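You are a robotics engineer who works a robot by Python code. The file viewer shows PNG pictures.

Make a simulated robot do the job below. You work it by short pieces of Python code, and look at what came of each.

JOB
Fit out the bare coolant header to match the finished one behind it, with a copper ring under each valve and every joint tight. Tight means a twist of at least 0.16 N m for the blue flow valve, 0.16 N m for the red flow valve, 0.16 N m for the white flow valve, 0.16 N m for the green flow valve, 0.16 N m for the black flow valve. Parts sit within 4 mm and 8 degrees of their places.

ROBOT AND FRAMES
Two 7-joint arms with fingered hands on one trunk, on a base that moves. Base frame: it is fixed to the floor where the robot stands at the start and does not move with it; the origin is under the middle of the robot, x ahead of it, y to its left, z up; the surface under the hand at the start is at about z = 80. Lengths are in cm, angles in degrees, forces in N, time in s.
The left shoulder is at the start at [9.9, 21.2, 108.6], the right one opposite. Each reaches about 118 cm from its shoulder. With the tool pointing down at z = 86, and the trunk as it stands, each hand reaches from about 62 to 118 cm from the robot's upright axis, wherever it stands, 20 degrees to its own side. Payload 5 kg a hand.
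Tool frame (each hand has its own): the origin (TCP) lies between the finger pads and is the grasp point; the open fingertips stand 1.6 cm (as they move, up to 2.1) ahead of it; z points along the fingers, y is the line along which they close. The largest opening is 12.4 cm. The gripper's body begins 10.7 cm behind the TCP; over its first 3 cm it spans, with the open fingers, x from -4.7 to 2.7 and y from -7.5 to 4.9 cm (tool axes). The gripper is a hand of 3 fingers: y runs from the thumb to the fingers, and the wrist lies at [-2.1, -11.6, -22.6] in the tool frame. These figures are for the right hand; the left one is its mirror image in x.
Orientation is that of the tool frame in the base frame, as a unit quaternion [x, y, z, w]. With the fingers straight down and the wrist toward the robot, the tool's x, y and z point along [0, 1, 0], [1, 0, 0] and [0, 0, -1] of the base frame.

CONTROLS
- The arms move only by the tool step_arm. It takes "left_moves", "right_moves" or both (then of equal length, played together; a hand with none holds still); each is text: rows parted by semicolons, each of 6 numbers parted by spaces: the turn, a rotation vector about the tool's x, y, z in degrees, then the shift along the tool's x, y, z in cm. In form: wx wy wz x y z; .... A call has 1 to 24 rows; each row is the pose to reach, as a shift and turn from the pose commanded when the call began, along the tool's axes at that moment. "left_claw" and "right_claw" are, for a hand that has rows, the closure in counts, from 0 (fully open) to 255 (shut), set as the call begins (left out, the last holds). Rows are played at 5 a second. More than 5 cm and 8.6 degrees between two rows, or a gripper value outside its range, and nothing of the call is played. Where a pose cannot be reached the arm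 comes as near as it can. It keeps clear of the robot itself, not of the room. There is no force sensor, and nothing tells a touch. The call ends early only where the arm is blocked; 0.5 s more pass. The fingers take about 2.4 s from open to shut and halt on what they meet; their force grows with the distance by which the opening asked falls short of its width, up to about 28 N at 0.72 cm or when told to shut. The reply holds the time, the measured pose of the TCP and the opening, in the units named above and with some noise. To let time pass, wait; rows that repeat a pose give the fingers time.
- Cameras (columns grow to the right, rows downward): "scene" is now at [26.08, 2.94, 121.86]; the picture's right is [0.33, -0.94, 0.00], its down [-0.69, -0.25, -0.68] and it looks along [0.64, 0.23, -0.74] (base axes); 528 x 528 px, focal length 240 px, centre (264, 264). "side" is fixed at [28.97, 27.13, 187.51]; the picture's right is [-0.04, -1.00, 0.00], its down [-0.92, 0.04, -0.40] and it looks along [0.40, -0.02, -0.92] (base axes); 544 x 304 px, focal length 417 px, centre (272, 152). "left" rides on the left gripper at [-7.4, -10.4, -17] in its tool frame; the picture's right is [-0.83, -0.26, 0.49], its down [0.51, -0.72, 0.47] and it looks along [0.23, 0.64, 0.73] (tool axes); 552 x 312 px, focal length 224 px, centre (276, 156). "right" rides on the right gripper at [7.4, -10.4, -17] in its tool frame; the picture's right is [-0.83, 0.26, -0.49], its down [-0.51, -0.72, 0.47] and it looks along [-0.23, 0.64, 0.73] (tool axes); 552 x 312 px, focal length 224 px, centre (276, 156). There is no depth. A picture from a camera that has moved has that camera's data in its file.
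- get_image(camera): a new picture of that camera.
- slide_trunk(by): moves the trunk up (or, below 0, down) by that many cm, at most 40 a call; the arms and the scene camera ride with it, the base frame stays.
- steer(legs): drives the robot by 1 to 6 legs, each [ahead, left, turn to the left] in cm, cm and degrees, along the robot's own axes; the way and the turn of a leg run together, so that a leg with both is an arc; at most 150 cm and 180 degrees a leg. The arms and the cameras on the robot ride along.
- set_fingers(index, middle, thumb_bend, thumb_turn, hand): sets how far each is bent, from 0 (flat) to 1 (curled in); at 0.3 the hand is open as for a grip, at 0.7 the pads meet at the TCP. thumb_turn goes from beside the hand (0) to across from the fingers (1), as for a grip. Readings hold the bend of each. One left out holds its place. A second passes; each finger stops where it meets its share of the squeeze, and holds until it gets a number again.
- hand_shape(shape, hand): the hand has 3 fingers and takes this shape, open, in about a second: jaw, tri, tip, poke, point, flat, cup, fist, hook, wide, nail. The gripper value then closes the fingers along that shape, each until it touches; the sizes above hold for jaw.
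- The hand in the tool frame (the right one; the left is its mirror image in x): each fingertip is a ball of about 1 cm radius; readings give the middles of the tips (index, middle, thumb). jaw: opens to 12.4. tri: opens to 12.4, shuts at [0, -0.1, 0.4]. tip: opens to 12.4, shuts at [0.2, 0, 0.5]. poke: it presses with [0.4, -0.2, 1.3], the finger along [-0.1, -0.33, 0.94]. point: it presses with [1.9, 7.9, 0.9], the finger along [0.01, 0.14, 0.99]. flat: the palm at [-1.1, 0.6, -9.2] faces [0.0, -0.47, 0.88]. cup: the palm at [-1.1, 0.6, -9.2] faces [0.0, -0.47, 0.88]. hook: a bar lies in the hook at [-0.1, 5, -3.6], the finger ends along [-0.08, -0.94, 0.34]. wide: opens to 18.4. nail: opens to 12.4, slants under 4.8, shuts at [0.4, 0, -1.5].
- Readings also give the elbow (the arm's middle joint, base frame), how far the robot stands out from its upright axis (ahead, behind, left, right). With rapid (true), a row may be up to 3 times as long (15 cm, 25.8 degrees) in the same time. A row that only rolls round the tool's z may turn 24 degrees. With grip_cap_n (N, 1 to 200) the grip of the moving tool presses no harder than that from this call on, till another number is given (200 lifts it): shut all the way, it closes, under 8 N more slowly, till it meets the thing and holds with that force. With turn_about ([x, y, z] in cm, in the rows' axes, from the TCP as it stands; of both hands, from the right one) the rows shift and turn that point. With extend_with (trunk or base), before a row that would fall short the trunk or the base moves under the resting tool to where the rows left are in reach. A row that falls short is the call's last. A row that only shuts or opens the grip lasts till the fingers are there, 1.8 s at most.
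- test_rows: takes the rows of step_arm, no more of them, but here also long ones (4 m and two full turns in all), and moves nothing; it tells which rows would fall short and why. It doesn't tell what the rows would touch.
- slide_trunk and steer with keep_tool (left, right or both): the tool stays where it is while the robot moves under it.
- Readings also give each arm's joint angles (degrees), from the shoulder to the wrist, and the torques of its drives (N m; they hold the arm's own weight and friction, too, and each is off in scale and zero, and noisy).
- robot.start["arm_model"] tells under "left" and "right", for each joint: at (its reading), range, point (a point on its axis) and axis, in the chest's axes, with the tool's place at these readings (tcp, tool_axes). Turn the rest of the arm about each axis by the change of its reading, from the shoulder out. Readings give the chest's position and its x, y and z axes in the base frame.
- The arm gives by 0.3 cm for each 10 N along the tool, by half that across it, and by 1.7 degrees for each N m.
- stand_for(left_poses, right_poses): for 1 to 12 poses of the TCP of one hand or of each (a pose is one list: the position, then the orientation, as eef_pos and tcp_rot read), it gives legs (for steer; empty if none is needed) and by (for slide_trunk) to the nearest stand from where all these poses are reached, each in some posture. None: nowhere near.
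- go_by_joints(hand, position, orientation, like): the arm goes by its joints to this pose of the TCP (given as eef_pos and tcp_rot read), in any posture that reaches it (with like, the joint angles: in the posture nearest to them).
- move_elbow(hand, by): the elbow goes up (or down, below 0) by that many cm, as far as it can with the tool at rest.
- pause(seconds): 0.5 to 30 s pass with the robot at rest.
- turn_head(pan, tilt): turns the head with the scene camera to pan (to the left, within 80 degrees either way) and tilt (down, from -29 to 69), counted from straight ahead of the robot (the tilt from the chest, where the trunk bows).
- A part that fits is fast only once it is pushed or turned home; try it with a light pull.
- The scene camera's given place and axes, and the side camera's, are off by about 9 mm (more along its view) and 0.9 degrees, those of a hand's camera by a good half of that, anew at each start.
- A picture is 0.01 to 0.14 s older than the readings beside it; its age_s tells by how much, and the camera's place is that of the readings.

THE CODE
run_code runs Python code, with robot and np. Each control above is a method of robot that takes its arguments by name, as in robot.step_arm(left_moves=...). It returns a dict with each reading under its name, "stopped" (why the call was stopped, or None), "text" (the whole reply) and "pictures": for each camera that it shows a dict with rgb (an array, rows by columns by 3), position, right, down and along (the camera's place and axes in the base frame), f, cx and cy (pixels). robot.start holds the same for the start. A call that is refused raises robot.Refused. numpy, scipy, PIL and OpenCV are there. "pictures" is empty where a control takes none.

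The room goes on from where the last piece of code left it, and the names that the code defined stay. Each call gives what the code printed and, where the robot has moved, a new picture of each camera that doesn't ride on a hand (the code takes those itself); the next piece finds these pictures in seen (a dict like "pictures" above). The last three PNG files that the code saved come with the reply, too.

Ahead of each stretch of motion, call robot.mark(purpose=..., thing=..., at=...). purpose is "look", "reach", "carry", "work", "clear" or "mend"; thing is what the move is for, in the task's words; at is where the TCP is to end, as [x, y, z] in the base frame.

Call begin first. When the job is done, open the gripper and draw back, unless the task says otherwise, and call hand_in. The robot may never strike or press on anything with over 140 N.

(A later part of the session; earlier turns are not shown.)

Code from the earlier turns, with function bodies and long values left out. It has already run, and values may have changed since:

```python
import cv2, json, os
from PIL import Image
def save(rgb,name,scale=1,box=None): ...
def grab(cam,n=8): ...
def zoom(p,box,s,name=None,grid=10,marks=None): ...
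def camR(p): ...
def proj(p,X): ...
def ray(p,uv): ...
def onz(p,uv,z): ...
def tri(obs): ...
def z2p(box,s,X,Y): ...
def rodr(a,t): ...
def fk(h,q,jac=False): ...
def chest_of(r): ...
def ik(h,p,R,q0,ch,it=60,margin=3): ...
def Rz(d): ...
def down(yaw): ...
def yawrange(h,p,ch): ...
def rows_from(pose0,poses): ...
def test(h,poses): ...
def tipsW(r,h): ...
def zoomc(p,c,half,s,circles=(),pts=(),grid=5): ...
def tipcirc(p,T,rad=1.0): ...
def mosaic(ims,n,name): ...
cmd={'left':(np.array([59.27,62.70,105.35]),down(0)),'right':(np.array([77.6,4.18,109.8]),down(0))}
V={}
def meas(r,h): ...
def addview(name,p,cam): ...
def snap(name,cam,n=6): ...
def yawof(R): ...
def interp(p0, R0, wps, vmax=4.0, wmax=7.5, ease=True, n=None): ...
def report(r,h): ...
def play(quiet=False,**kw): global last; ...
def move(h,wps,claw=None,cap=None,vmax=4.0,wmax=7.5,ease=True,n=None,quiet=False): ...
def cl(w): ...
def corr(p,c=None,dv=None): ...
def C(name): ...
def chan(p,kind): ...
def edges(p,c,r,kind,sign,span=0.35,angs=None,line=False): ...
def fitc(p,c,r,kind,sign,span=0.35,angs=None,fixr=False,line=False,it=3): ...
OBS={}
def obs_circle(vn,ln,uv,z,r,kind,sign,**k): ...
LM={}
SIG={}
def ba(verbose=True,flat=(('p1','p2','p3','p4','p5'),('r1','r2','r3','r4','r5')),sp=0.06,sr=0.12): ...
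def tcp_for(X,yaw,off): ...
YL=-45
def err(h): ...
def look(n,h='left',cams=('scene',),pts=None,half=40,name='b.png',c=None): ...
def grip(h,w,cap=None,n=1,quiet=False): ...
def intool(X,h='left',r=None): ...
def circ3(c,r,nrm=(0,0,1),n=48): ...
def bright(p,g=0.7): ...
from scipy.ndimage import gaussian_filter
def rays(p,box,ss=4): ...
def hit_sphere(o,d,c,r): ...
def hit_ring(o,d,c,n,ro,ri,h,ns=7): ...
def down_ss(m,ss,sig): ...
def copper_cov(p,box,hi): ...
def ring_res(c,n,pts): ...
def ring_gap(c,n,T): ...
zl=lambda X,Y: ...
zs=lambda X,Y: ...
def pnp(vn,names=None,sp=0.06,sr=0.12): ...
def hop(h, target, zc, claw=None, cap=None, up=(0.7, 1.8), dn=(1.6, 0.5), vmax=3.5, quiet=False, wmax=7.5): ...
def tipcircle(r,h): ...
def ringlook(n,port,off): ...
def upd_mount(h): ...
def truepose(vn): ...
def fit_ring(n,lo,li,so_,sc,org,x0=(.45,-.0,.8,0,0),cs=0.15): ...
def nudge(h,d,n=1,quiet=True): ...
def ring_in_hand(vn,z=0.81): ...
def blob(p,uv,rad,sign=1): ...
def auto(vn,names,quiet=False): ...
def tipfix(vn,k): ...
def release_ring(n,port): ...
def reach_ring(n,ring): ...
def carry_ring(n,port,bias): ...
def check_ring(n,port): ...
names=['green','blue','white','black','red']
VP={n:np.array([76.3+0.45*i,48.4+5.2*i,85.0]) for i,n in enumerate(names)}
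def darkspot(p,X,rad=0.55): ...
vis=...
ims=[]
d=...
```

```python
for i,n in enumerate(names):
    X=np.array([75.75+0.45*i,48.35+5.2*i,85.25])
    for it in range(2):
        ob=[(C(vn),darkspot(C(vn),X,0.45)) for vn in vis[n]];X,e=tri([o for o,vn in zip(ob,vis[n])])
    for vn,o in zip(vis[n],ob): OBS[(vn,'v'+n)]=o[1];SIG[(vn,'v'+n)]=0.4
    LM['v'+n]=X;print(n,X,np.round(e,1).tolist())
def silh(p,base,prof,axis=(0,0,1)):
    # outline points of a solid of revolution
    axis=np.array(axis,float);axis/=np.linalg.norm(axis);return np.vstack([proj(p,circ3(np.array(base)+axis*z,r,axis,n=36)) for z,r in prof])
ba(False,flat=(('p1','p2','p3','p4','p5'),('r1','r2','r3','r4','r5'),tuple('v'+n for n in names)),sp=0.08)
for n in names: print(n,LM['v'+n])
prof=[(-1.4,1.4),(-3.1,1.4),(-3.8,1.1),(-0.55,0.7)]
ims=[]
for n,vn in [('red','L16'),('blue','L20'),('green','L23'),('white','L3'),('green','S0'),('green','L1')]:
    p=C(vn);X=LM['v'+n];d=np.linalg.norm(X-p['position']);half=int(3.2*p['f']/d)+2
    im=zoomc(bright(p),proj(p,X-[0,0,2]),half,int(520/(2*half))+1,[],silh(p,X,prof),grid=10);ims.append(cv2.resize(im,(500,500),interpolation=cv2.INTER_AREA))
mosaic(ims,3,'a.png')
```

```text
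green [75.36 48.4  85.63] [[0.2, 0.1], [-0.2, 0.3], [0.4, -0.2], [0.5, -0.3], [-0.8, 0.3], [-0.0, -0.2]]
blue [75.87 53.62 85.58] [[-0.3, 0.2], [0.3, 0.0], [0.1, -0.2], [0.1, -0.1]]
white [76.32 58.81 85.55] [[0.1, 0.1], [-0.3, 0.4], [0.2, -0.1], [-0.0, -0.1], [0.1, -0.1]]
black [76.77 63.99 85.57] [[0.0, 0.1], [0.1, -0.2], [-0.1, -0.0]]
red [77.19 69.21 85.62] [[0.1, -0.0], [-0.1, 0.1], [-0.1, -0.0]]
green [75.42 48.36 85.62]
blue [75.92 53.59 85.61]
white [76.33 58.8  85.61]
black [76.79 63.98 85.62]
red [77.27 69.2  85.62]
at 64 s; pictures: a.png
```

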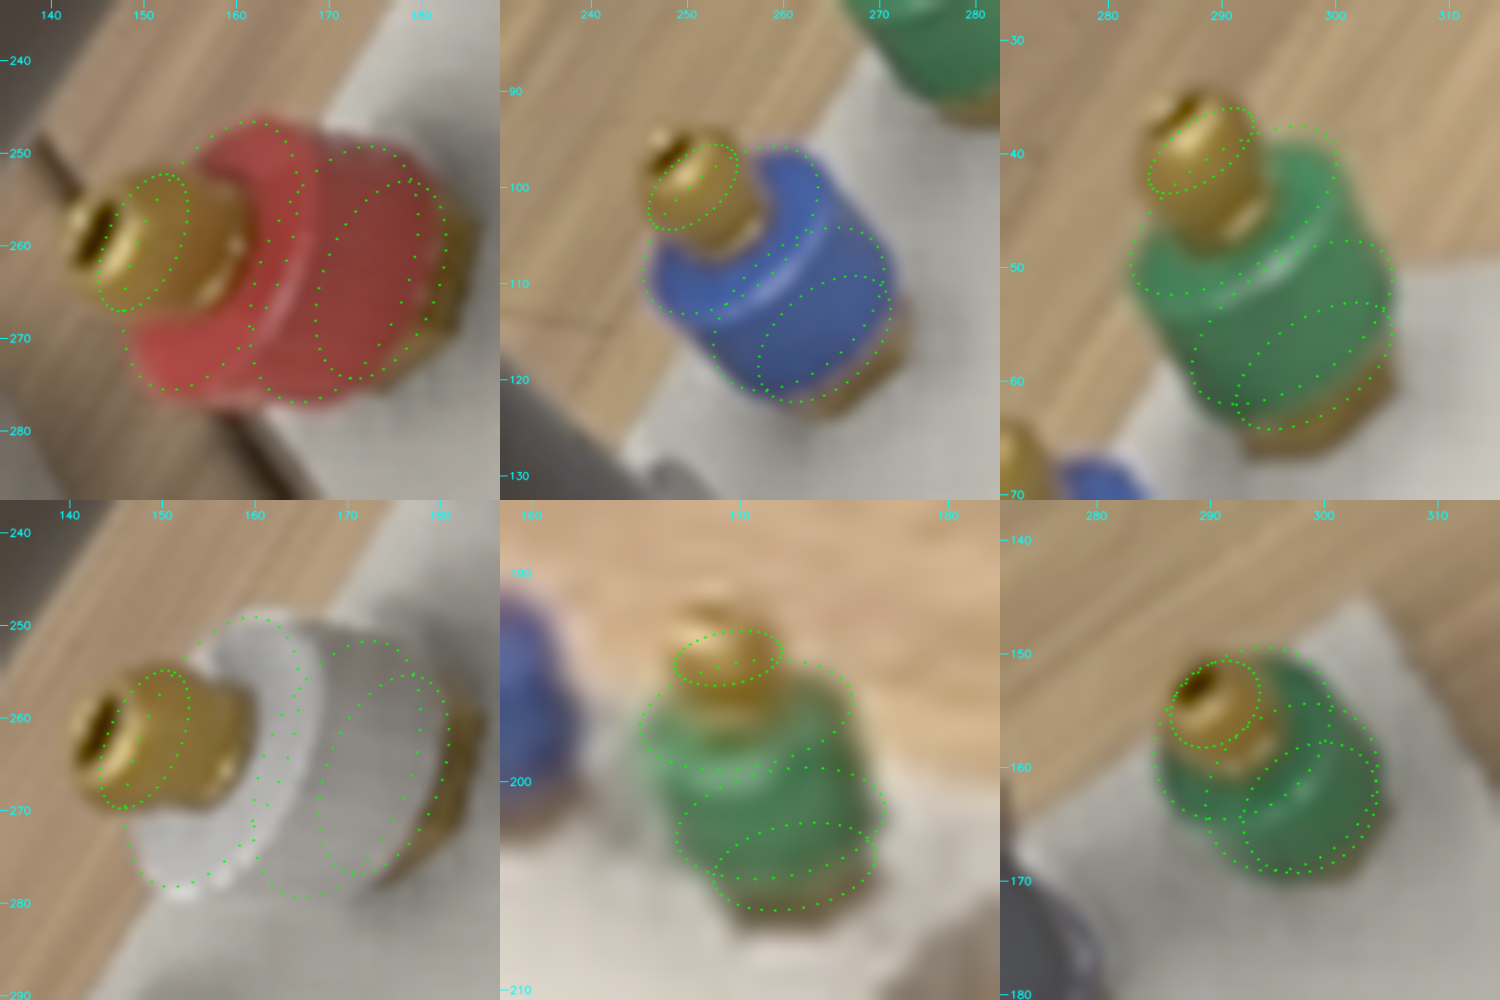

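```python
def rect(p,o,ax,ay,xr,yr,s=40,name=None,grid=1):
    xs=np.arange(xr[0],xr[1],1/s);ys=np.arange(yr[0],yr[1],1/s);Xg,Yg=np.meshgrid(xs,ys);P=np.array(o)+Xg[...,None]*np.array(ax)+Yg[...,None]*np.array(ay)
    u=proj(p,P.reshape(-1,3)).reshape(*Xg.shape,2).astype(np.float32);im=cv2.remap(p['rgb'],u[...,0],u[...,1],cv2.INTER_CUBIC)
    if grid:
        ov=im.copy()
        for x in np.arange(np.ceil(xr[0]),xr[1],grid): X=int((x-xr[0])*s);cv2.line(ov,(X,0),(X,im.shape[0]),(0,255,255),1)
        for y in np.arange(np.ceil(yr[0]),yr[1],grid): Y=int((y-yr[0])*s);cv2.line(ov,(0,Y),(im.shape[1],Y),(0,255,255),1)
        im=cv2.addWeighted(im,0.75,ov,0.25,0)
        for x in np.arange(np.ceil(xr[0]),xr[1],grid): cv2.putText(im,'%g'%x,(int((x-xr[0])*s)+2,12),0,0.4,(255,255,0),1,cv2.LINE_AA)
        for y in np.arange(np.ceil(yr[0]),yr[1],grid): cv2.putText(im,'%g'%y,(2,int((y-yr[0])*s)-2),0,0.4,(255,255,0),1,cv2.LINE_AA)
    if name: Image.fromarray(im).save(name)
    return im
ims=[]
for n in (19,17):
    pm,Rm=truepose('L%d'%n);ims.append(rect(bright(C('S%d'%n)),pm+Rm@[-0.3,0,0],Rm[:,1],Rm[:,2],(-11,8),(-14,3),s=38));print(V['L%d'%n]['r']['left_fingertips'])
mosaic(ims,2,'a.png')
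```

```text
[[-0.77, 2.79, 0.53], [1.49, 2.61, 0.45], [0.0, -2.56, 0.33]]
[[-0.86, 1.54, 0.43], [1.66, 1.38, 0.38], [-0.02, -2.02, 0.33]]
at 64 s; pictures: a.png
```

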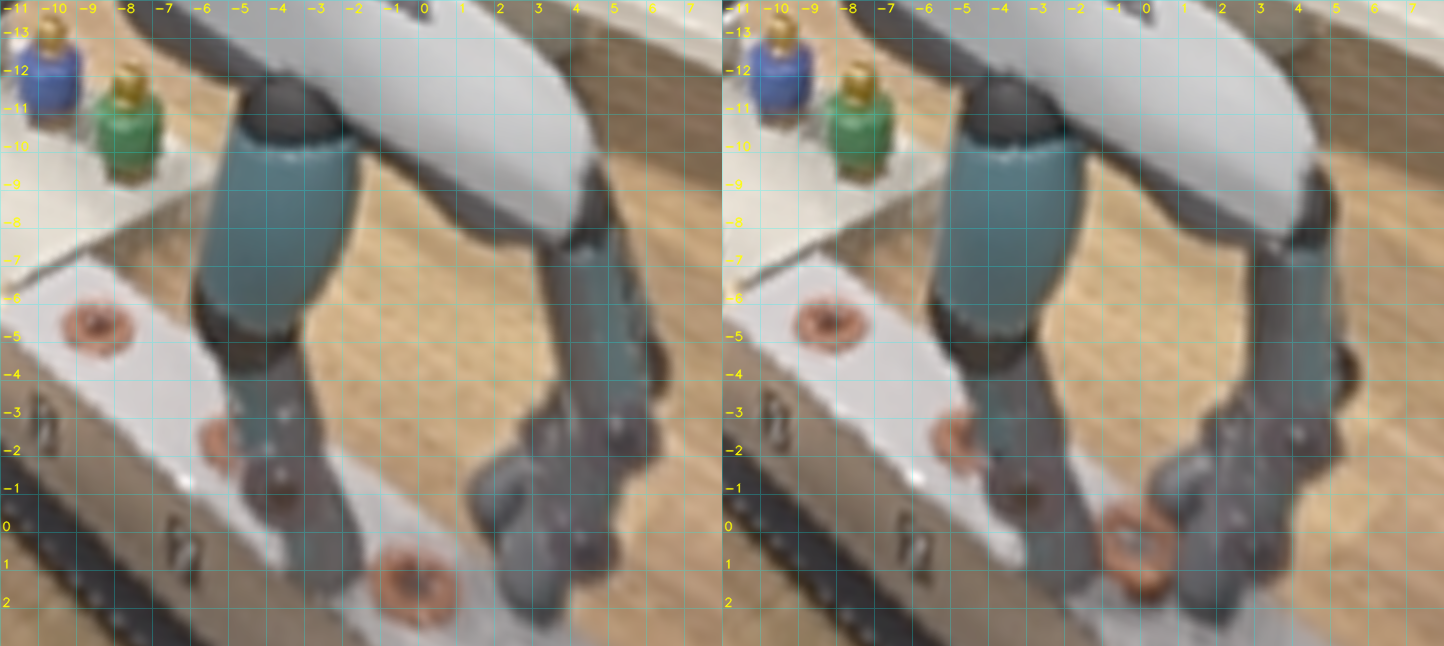

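```python
VPROF=[(-1.55,1.4),(-3.2,1.4),(-4.2,1.1),(-0.55,0.72)]
def vlook(n,X,h='left',prof=VPROF,name='a.png',axis=(0,0,1),dz=-2,hw=3.6,extra=None,cams=None):
    ims=[]
    for vn in (cams or [('L' if h=='left' else 'R')+str(n),'S'+str(n)]):
        p=C(vn);d=(X-p['position'])@camR(p)[:,2];half=int(hw*p['f']/d)+2
        pts=silh(p,X,prof,axis)
        if extra is not None: pts=np.vstack([pts,np.atleast_2d(proj(p,extra))])
        im=zoomc(bright(p),proj(p,X+[0,0,dz]),half,int(580/(2*half))+1,[],np.vstack([pts,proj(p,X)]),grid=10);ims.append(cv2.resize(im,(560,560),interpolation=cv2.INTER_AREA))
    mosaic(ims,len(ims),name)
def reach_valve(n,col,yaw=-25,bias=(-0.1,0.05,0.03),up=(0.7,),claw=4.2):
    top=LM['v'+col];g=tcp_for(top-[0,0,2.35],yaw,[0.33,-0.05,0.45])
    robot.mark(purpose='reach',thing=col+' flow valve',at=list(g[0]))
    r=hop('left',(g[0]-bias,g[1]),91,claw=cl(claw),cap=20,up=up,dn=(4.2,2.4,1.0,0.25),vmax=4)
    vn='L%d'%n;snap(vn,'left');snap('S%d'%n,'scene');p=C(vn);u=darkspot(p,top,0.45);X=onz(p,u,top[2]);pm,Rm=truepose(vn)
    print('top in tool',Rm.T@(X-pm),X-top);vlook(n,X)
reach_valve(27,'blue')
```

```text
t 67.5 left pos [75.82 53.29 83.58] yaw -25.2 err [-0.1   0.07 -0.1 ] [-0.09  0.35 -0.16] w 3.77 bend [0.57, 0.56, 0.58, 1.0] stop None
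    tips [[-0.82, 3.01, 0.55], [1.54, 3.12, 0.53], [0.01, -3.16, 0.32]] q [68.4, 63.3, -13.3, 92.8, 77.1, -75.7, -15.4] tau [42.51, 23.29, 10.47, 3.63, 0.89, 1.96, 0.07]
top in tool [ 0.21 -0.13 -2.06] [-0.07  0.04  0.  ]
at 68 s; pictures: scene, side, a.png
```

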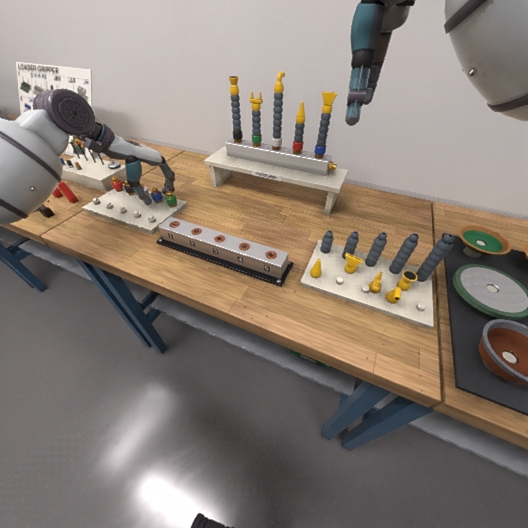

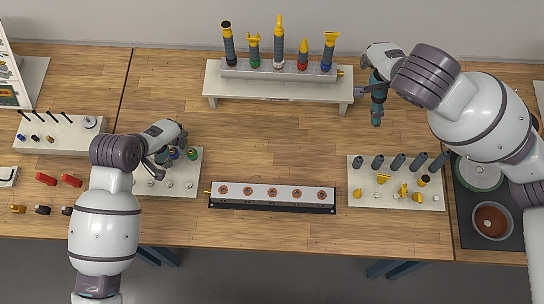

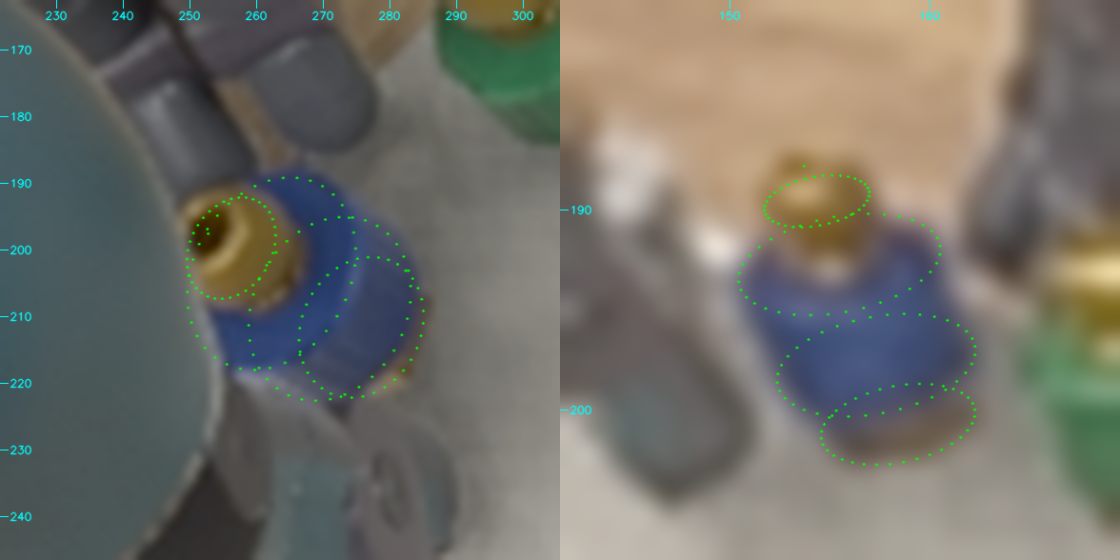

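```python
r=play(left=[cmd['left']]*4,left_claw=255,grip_cap_n=16);print(tipcircle(r,'left'))
snap('L28','left');snap('S28','scene');vlook(28,LM['vblue'])
```

```text
t 69.2 left pos [75.84 53.27 83.57] yaw -25.2 err [-0.08  0.05 -0.11] [-0.03  0.25 -0.16] w 2.26 bend [0.64, 0.65, 0.61, 1.0] stop None
    tips [[-0.92, 1.93, 0.47], [1.57, 1.79, 0.51], [-0.03, -2.32, 0.36]] q [68.4, 63.3, -13.3, 92.8, 77.1, -75.7, -15.4] tau [43.85, 24.37, 9.39, 4.5, 0.83, 1.79, 0.03]
(array([ 0.22, -0.05]), np.float64(2.2835059458846136))
at 69 s; pictures: scene, side, a.png
```

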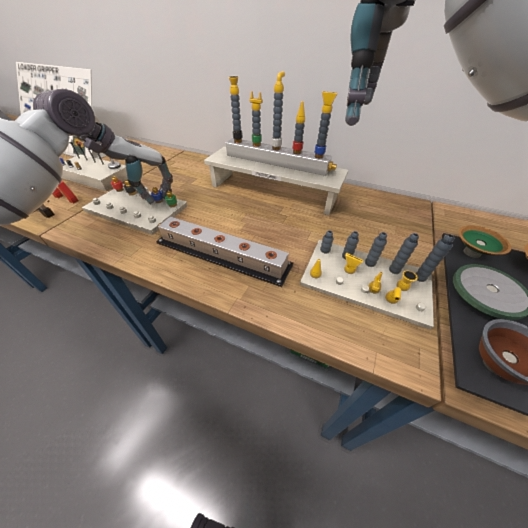

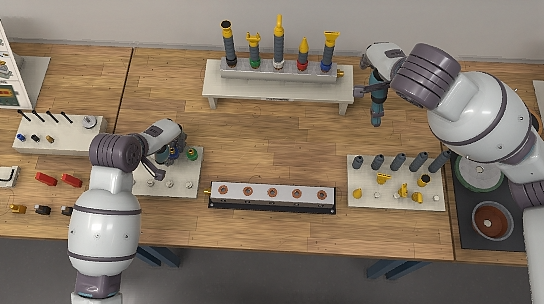

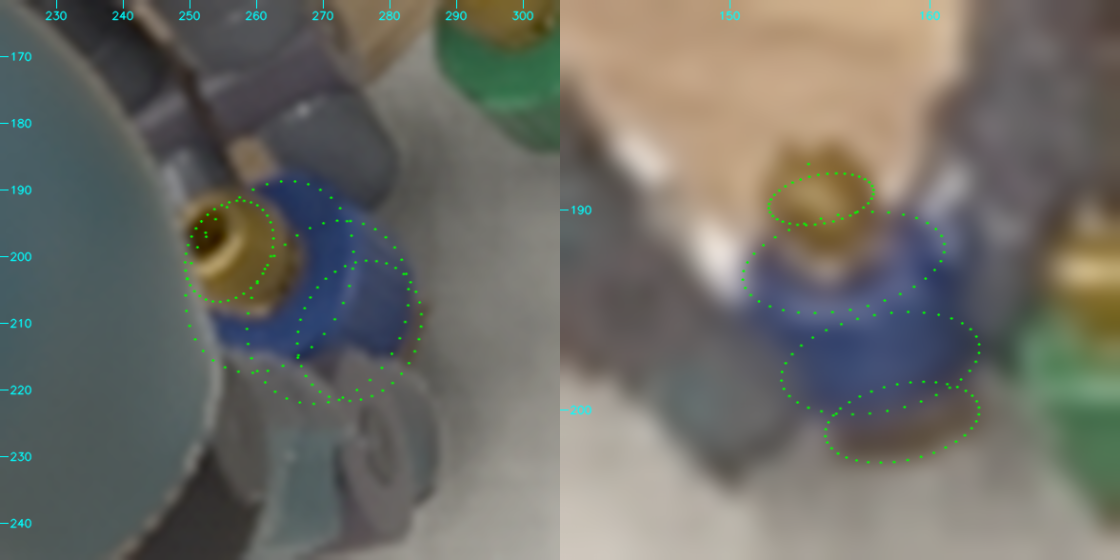

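```python
for l,obs in [('sfl',[('L1',(383.3,210.2)),('S0',(160.3,240.3)),('D0',(211.3,204.3))]),('sbl',[('L2',(306.7,167.6)),('L0',(419.5,155))])]:
    LM[l]=tri([(C(v),u) for v,u in obs])[0];print(l,LM[l])
for vn in ['L0','L1','L2','L3','L8','L11','L16','L20','S0','D0']: auto(vn,['sfl'])
g=tcp_for(LM['p1'],YL,[0.25,-0.05,0]);tg=np.r_[g[0][:2],88.95]
robot.mark(purpose='carry',thing='blue flow valve',at=list(np.r_[g[0][:2],87.6]))
r=hop('left',(tg-[0.0,0.08,0.1],g[1]),90.7,up=(0.5,1.3,2.5,4.2),dn=(0.9,0.25),vmax=3);print(tipcircle(r,'left'))
snap('L29','left');snap('S29','scene');auto('L29',['q2','sfr','sfl']);print(pnp('L29',sp=0.08))
pm,Rm=truepose('L29');X=pm+Rm@[0.22,-0.08,-2.05]
vlook(29,X,prof=VPROF+[(-5.3,0.55)],dz=-3,hw=4)
zoom(V['L29'],(150,0,502,312),3,'b.png',grid=20,marks=[proj(C('L29'),LM[l]) for l in LM]);
```

```text
sfl [61.62 42.98 80.82]
sbl [67.64 42.5  80.85]
L0 [('sfl', [0.2, 0.59])]
L1 [('sfl', [0.17, 0.05])]
L2 [('sfl', [0.29, 0.13])]
L3 [('sfl', [0.29, 0.02])]
L8 [('sfl', [0.28, 0.11])]
L11 [('sfl', [0.15, -0.09])]
L16 [('sfl', [0.14, 0.25])]
L20 [('sfl', [0.46, 0.18])]
S0 [('sfl', [-0.87, -0.5])]
D0 [('sfl', [0.07, -0.11])]
t 72.5 left pos [64.01 39.4  88.63] yaw -45.0 err [-0.22  0.19 -0.22] [-0.04  0.11  0.03] w 0.02 bend [0.7, 0.71, 0.7, 1.0] stop None
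    tips [[-0.76, 0.67, 0.38], [1.5, 0.69, 0.51], [0.02, -0.98, 0.32]] q [59.9, 68.3, -6.3, 115.7, 88.7, -79.2, -14.6] tau [34.72, 22.81, 10.16, 2.19, 0.78, 1.91, 0.08]
(array([0.37, 0.2 ]), np.float64(1.2290087063680681))
L29 [('q2', [0.09, -0.0], 1.17), ('sfr', [-0.62, 0.21]), ('sfl', [-0.05, -0.78])]
[-0.07  0.03  0.04  0.    0.01 -0.04]
at 72 s; pictures: scene, side, a.png, b.png
```

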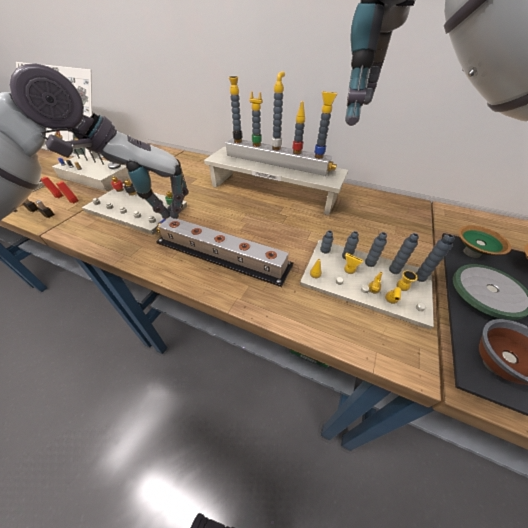

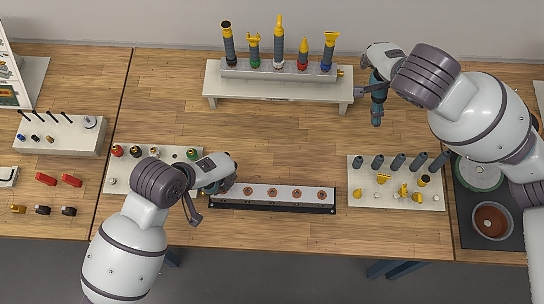

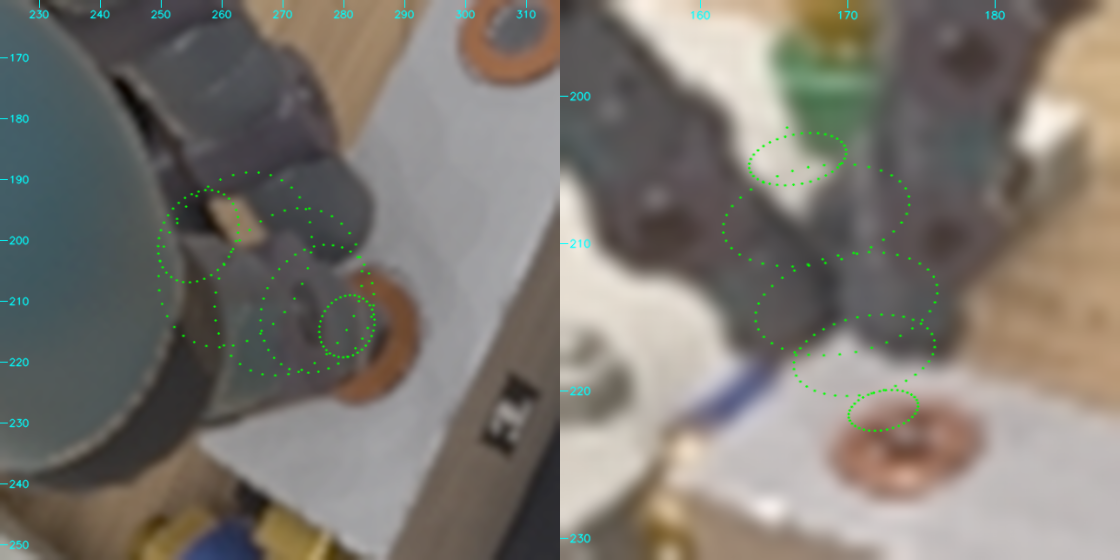

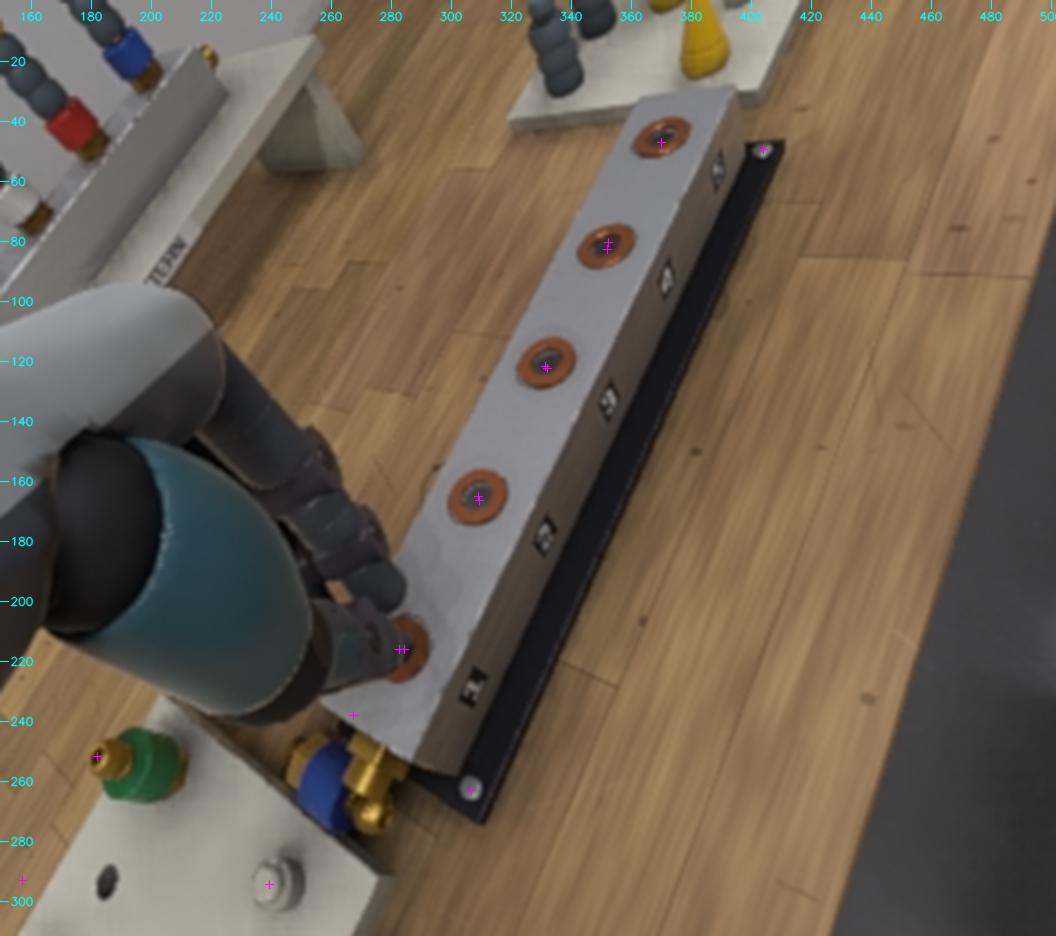

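```python
snap('D29','side')
zoom(bright(V['L29']),(225,215,315,295),12,'a.png');
zoom(bright(V['L3']),(280,130,360,215),10,'b.png');
zoom(bright(V['D29']),(180,160,240,215),12,'c.png');
p=C('L29')
print('tray corner',onz(p,(280.5,291.5),81.4),onz(p,(203,232),81.4))
```

```text
tray corner [63.   46.75 81.4 ] [78.28 45.9  81.4 ]
at 72 s; pictures: a.png, b.png, c.png
```

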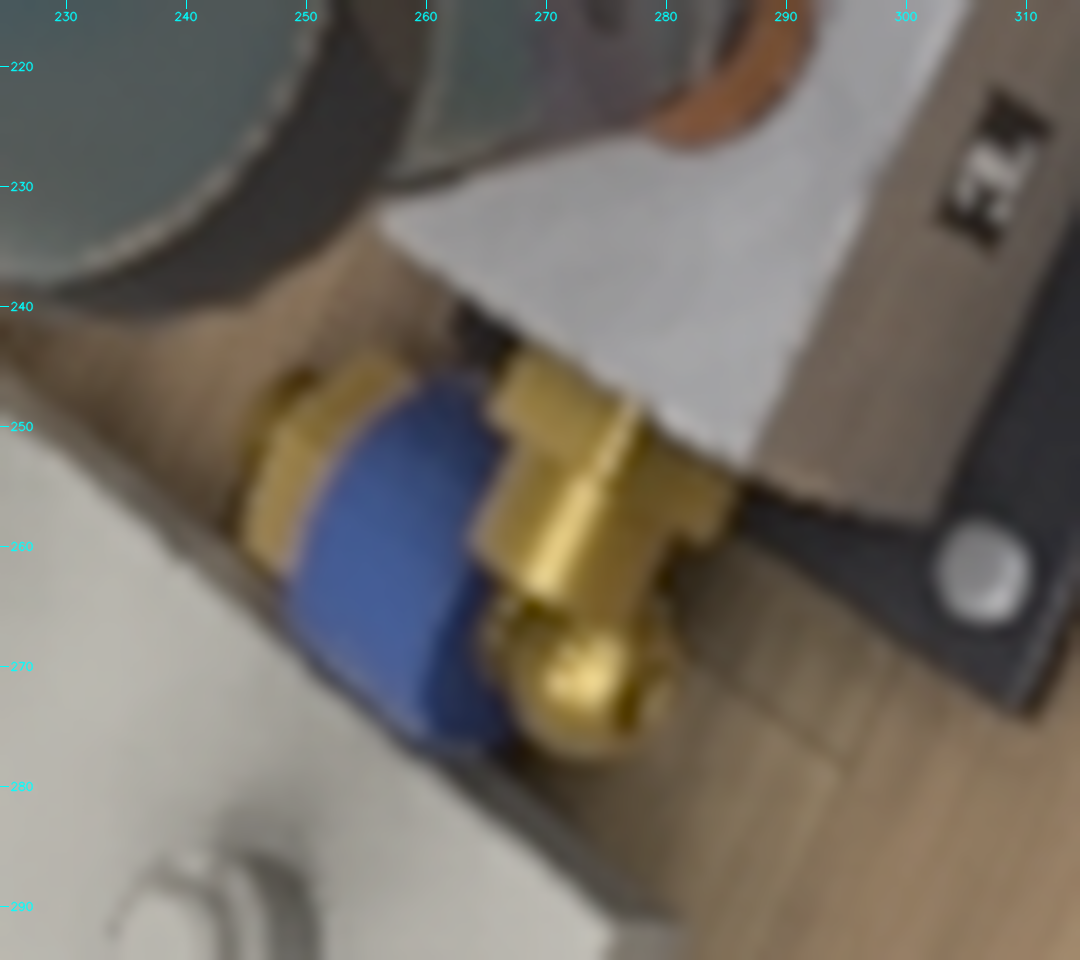

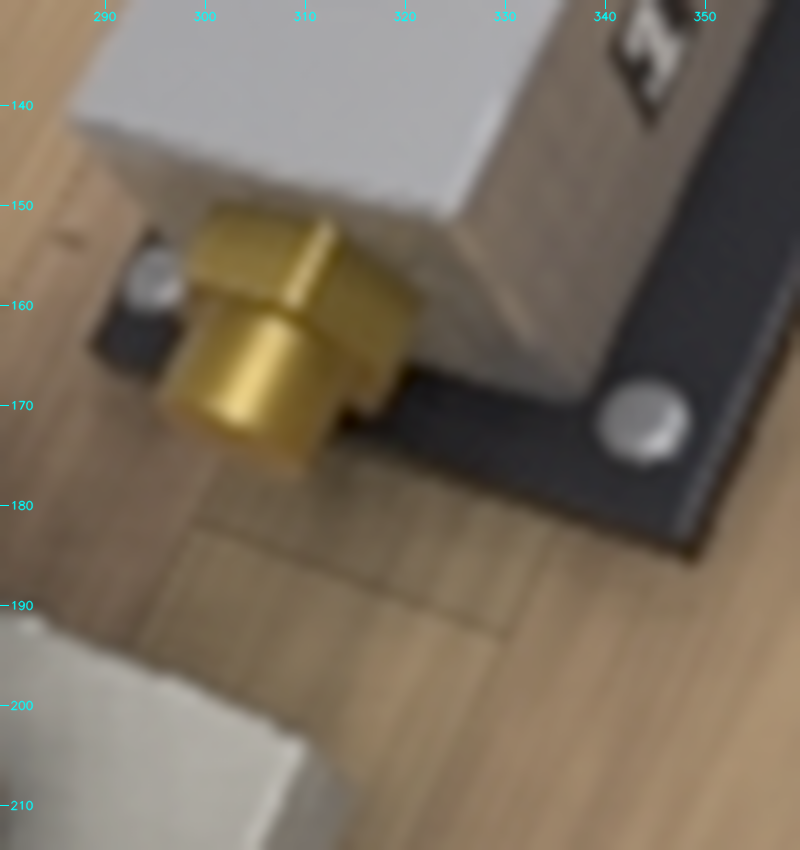

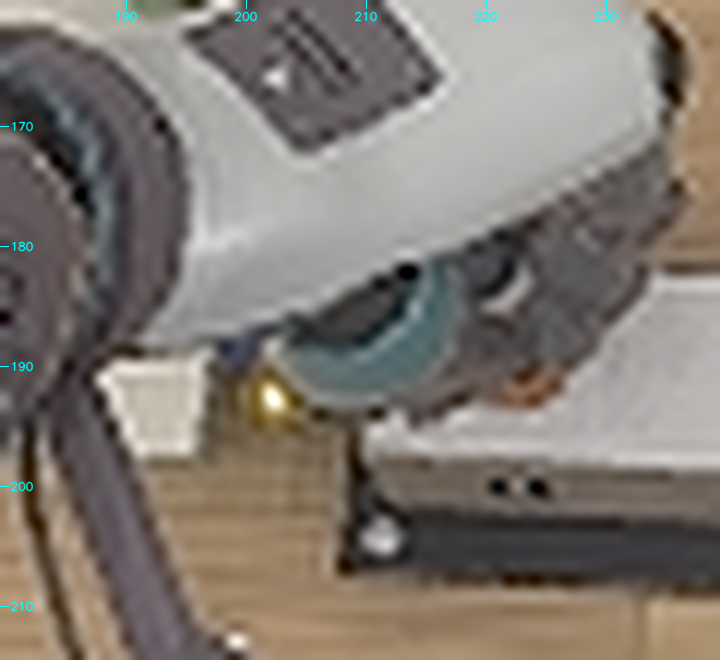

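```python
p=C('L29')
print('ball',onz(p,(273.3,270.2),81.4),'hole',onz(p,(277.3,273),81.4))
print('side ball',onz(C('D29'),(202.2,192.6),81.9))
print('tray edge',[onz(p,u,81.4) for u in[(274.5,290.5),(248,271),(225,249.5),(203.3,233.5)]])
print('header top corners',onz(p,(256,231.5),84.6),onz(p,(286.5,253.3),84.6),'plate',onz(p,(310.5,274),80.3),onz(C('L3'),(288.5,164),80.3),onz(C('L3'),(348.5,185),80.3))
HU=np.array([LM['p1'][0]-LM['p5'][0],LM['p1'][1]-LM['p5'][1],0]);HU/=np.linalg.norm(HU);HN=np.array([HU[1],-HU[0],0]);print(HU,HN)
ball=onz(p,(273.3,270.2),81.4)
for az in (-2,):
    ax=-np.array([np.cos(np.radians(az)),np.sin(np.radians(az)),0]);top=ball+ax*0.55
    pts=silh(p,top,VPROF+[(-5.2,0.55)],ax)
    inl=np.r_[LM['p1'][:2],82.65]+HU*3.05
    pin=np.vstack([proj(p,circ3(inl+HU*z,r,HU,n=18)) for z,r in[(0.8,1.1),(2.1,0.68)]])
    a=zoomc(bright(p),(265,260),35,10,[],np.vstack([pts,pin]))
    p3=C('L3');b=zoomc(bright(p3),(310,165),35,10,[],np.vstack([proj(p3,circ3(inl+HU*z,r,HU,n=18)) for z,r in[(0.8,1.1),(2.1,0.68)]]))
mosaic([a,b],2,'a.png');print(top,inl)
```

```text
ball [64.77 45.31 81.4 ] hole [64.17 45.35 81.4 ]
side ball [64.61 45.31 81.9 ]
tray edge [array([63.7, 47. , 81.4]), array([67.93, 46.87, 81.4 ]), array([72.78, 46.26, 81.4 ]), array([78.06, 46.05, 81.4 ])]
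header top corners [66.9  42.28 84.6 ] [62.32 42.83 84.6 ] plate [60.96 43.85 80.3 ] [68.48 43.22 80.3 ] [60.97 44.02 80.3 ]
[0.09 1.   0.  ] [ 1.   -0.09  0.  ]
[64.22 45.33 81.4 ] [64.63 42.54 82.65]
at 72 s; pictures: a.png
```

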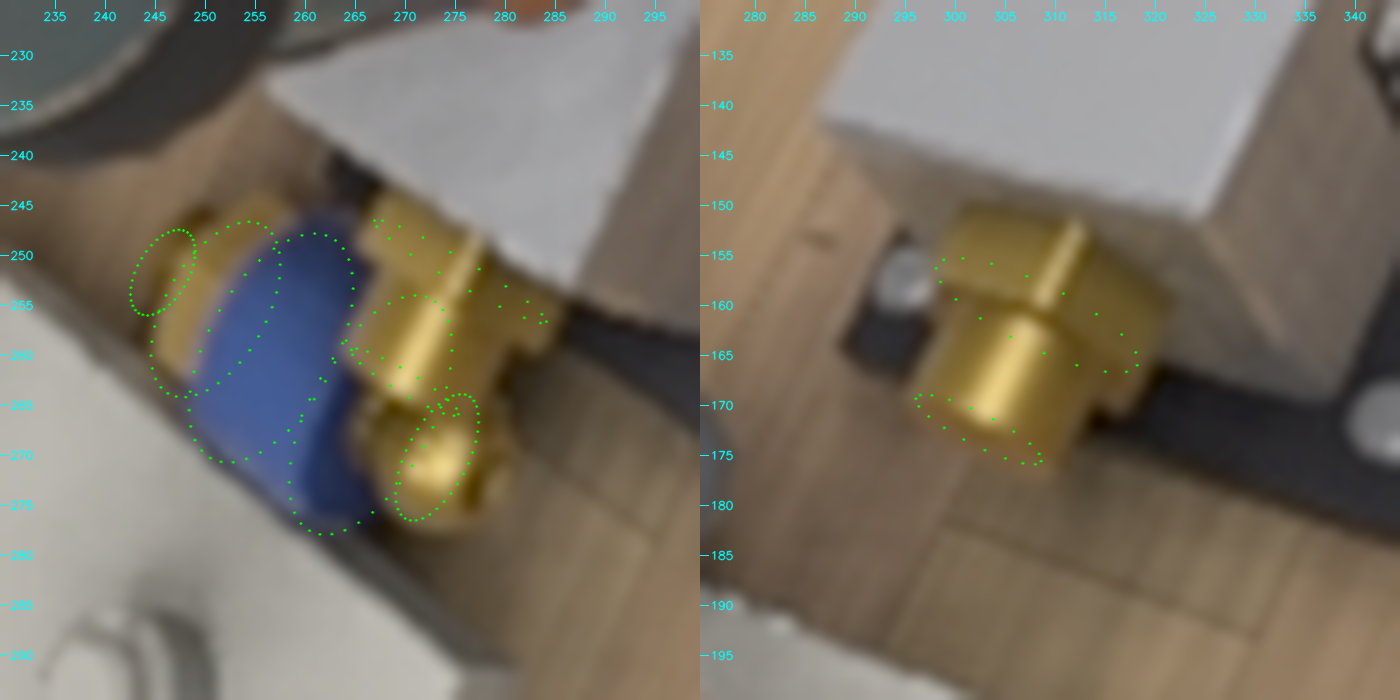

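```python
robot.mark(purpose='mend',thing='blue flow valve',at=[66.9,45.3,81.9])
r=robot.hand_shape(shape='tip',hand='left');last=r;report(r,'left')
r=move('left',[([66.9,45.3,86.6],down(-4))],claw=cl(7.0),cap=20,vmax=2)
snap('L30','left');snap('S30','scene');snap('D30','side');auto('L30',['q2','sfl']);print(pnp('L30',sp=0.08))
zoom(bright(V['L30']),(150,80,450,312),4,'a.png',grid=20);
p=C('S30');Image.fromarray(zoomc(bright(p),proj(p,cmd['left'][0]+[0,0,3]),40,10,tipcirc(p,tipsW(last,'left')),grid=10)).save('b.png')
```

```text
t 73.4 left pos [64.11 39.22 88.89] yaw -45.0 err [-0.12  0.01  0.04] [-0.04  0.11  0.03] w 11.32 bend [0.32, 0.93, 0.33, 1.0] stop None
    tips [[-0.08, 6.56, 0.51], [1.23, -0.51, -5.6], [-0.06, -6.66, 0.36]] q [59.9, 68.4, -6.3, 115.7, 88.7, -79.2, -14.6] tau [34.11, 23.27, 10.08, 2.12, 0.99, 1.95, 0.01]
t 75.3 left pos [66.96 45.27 86.6 ] yaw -3.9 err [ 0.06 -0.03  0.  ] [0.01 0.32 0.11] w 6.92 bend [0.47, 0.93, 0.48, 1.0] stop None
    tips [[-0.06, 4.5, 0.55], [1.23, -0.51, -5.6], [0.01, -4.56, 0.37]] q [53.6, 71.8, -4.9, 118.8, 64.4, -76.5, 25.9] tau [33.45, 26.3, 9.79, 1.89, -0.28, 1.55, -0.13]
L30 [('q2', [-0.01, 0.12], 1.18), ('sfl', [-0.32, 0.81])]
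[ 0.02 -0.09  0.05  0.01 -0.02 -0.06]
at 75 s; pictures: scene, side, a.png, b.png
```

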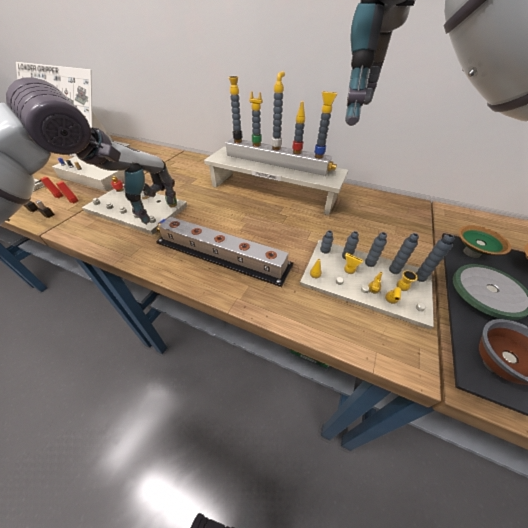

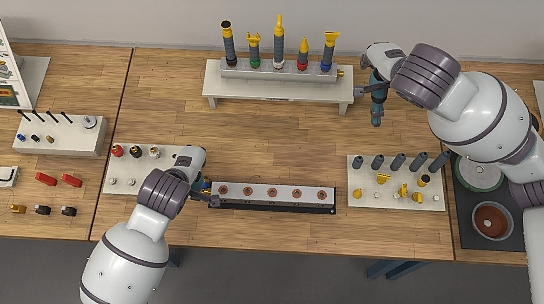

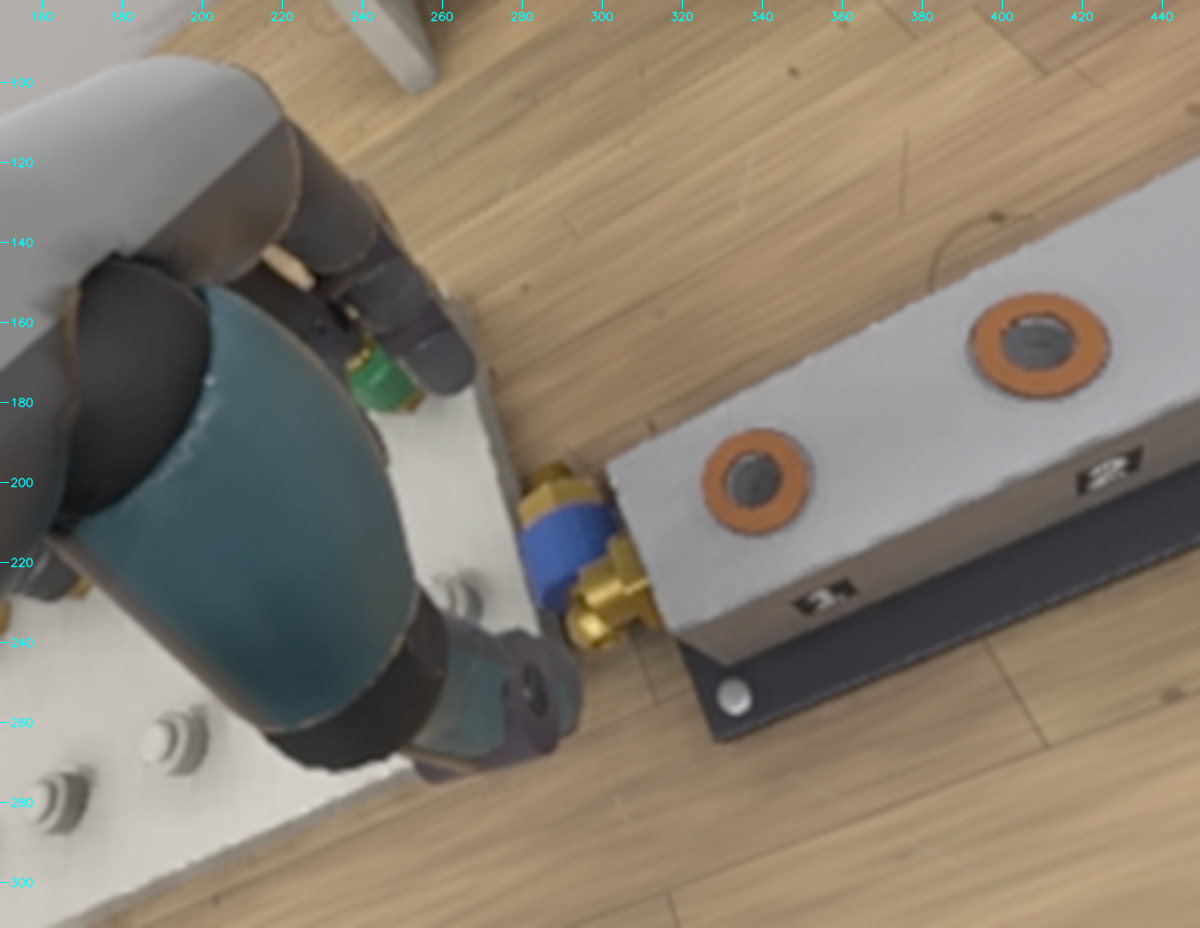

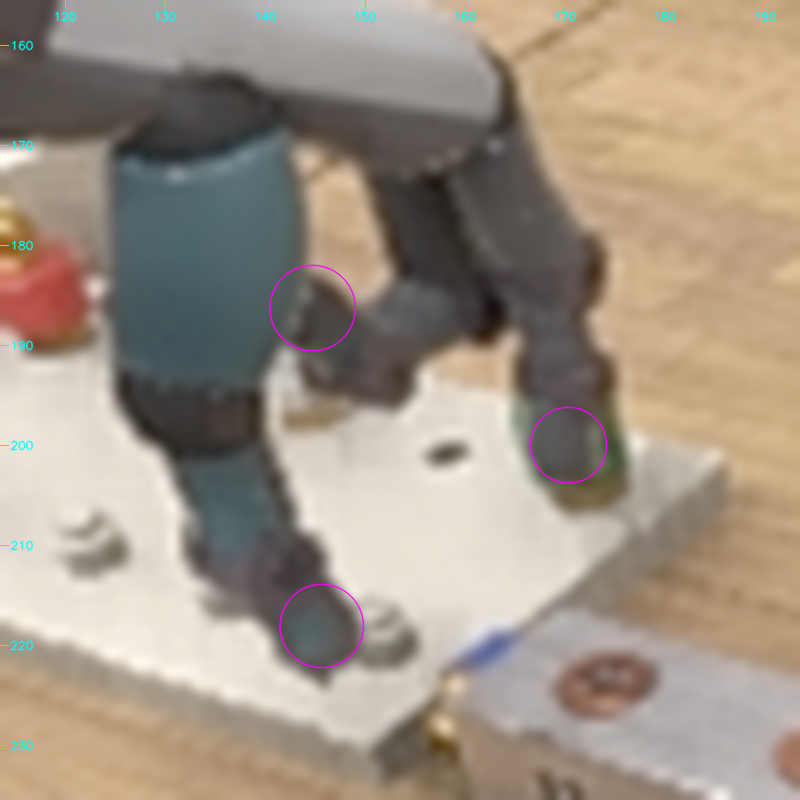

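```python
X,e=tri([(C('L29'),(273.3,270.2)),(C('L30'),(297.7,235.3))]);print(X,e)
ball=np.array([64.75,45.3,81.42])
az=-4.5;ax=-np.array([np.cos(np.radians(az)),np.sin(np.radians(az)),0]);top=ball+ax*0.55
ims=[]
for vn,c in [('L30',(293,218)),('L29',(262,260))]:
    p=C(vn);ims.append(zoomc(bright(p),c,30,11,[],silh(p,top,VPROF+[(-5.2,0.55)],ax)))
mosaic(ims,2,'a.png');print(top,top-ax*5.2)
p=C('L30');print([onz(p,u,81.4) for u in[(283,232),(277,205),(266,160)]])
```

```text
[64.61 45.28 81.72] [array([-0.16,  0.05]), array([0.17, 0.06])]
[64.2  45.34 81.42] [69.39 44.94 81.42]
[array([65.92, 46.83, 81.4 ]), array([69.23, 46.33, 81.4 ]), array([76.3 , 45.43, 81.4 ])]
at 75 s; pictures: a.png
```

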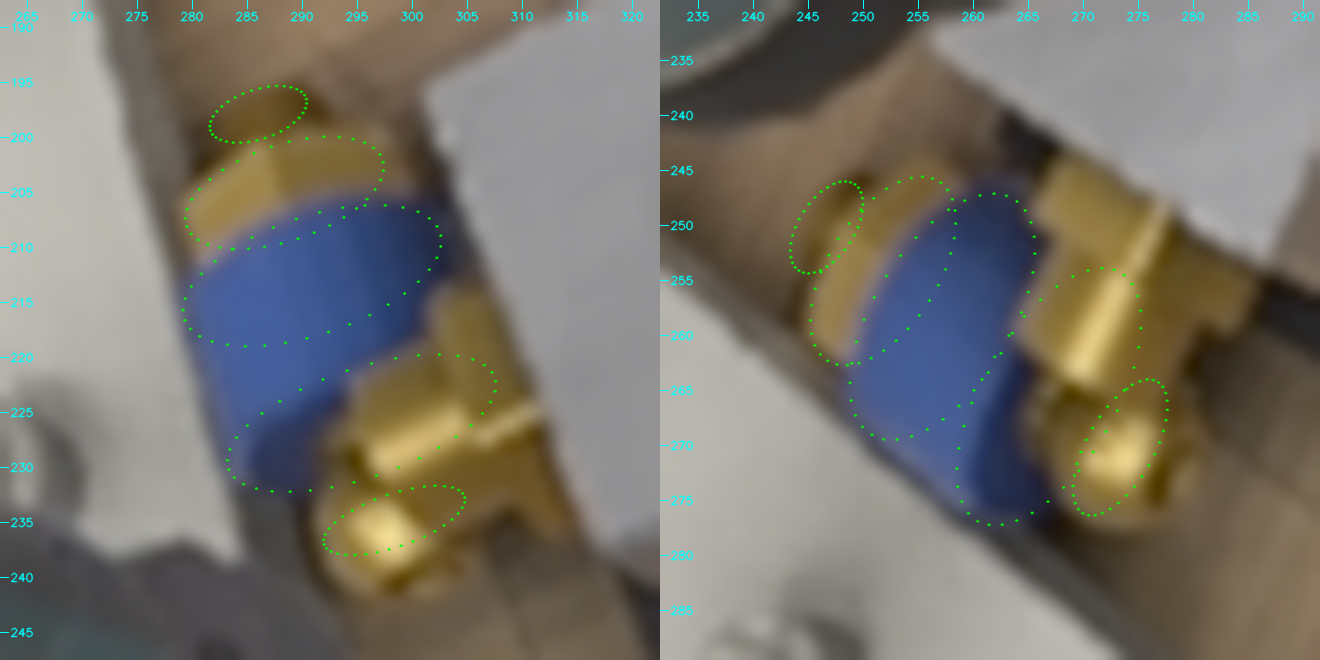

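```python
pm,Rm=truepose('L30');print(pm-cmd['left'][0])
r=move('left',[([66.72,45.12,81.92],down(-4.6))],vmax=1.3)
snap('L31','left');snap('S31','scene');auto('L31',['q1','q2','sfl']);print(pnp('L31',sp=0.08));pm,Rm=truepose('L31');print(pm)
T=pm+np.array(last['left_fingertips'])@Rm.T;print(T)
p=C('L31');a=zoomc(bright(p),proj(p,pm),45,7,tipcirc(p,T),silh(p,top,VPROF+[(-5.2,0.55)],ax),grid=10)
p=C('S31');b=zoomc(bright(p),proj(p,pm),21,15,tipcirc(p,T),grid=10);mosaic([a,b],2,'a.png')
```

```text
[0.07 0.1  0.02]
t 76.7 left pos [66.77 45.   81.59] yaw -4.5 err [ 0.05 -0.12 -0.33] [0.17 0.32 0.14] w 6.92 bend [0.47, 0.93, 0.48, 1.0] stop None
    tips [[-0.06, 4.5, 0.55], [1.23, -0.51, -5.6], [0.01, -4.56, 0.37]] q [47.9, 70.7, -4.8, 118.8, 61.0, -72.1, 25.7] tau [31.67, 26.01, 9.28, 4.38, -0.21, 1.84, -0.12]
L31 [('q1', [-0.07, 0.03], 1.19), ('q2', [-0.05, 0.08], 1.18), ('sfl', [0.67, 0.32])]
[ 0.   -0.03  0.12  0.04  0.01 -0.06]
[66.82 45.09 81.7 ]
[[71.3  44.68 81.13]
 [66.44 46.34 87.31]
 [62.27 45.46 81.36]]
at 77 s; pictures: scene, side, a.png
```

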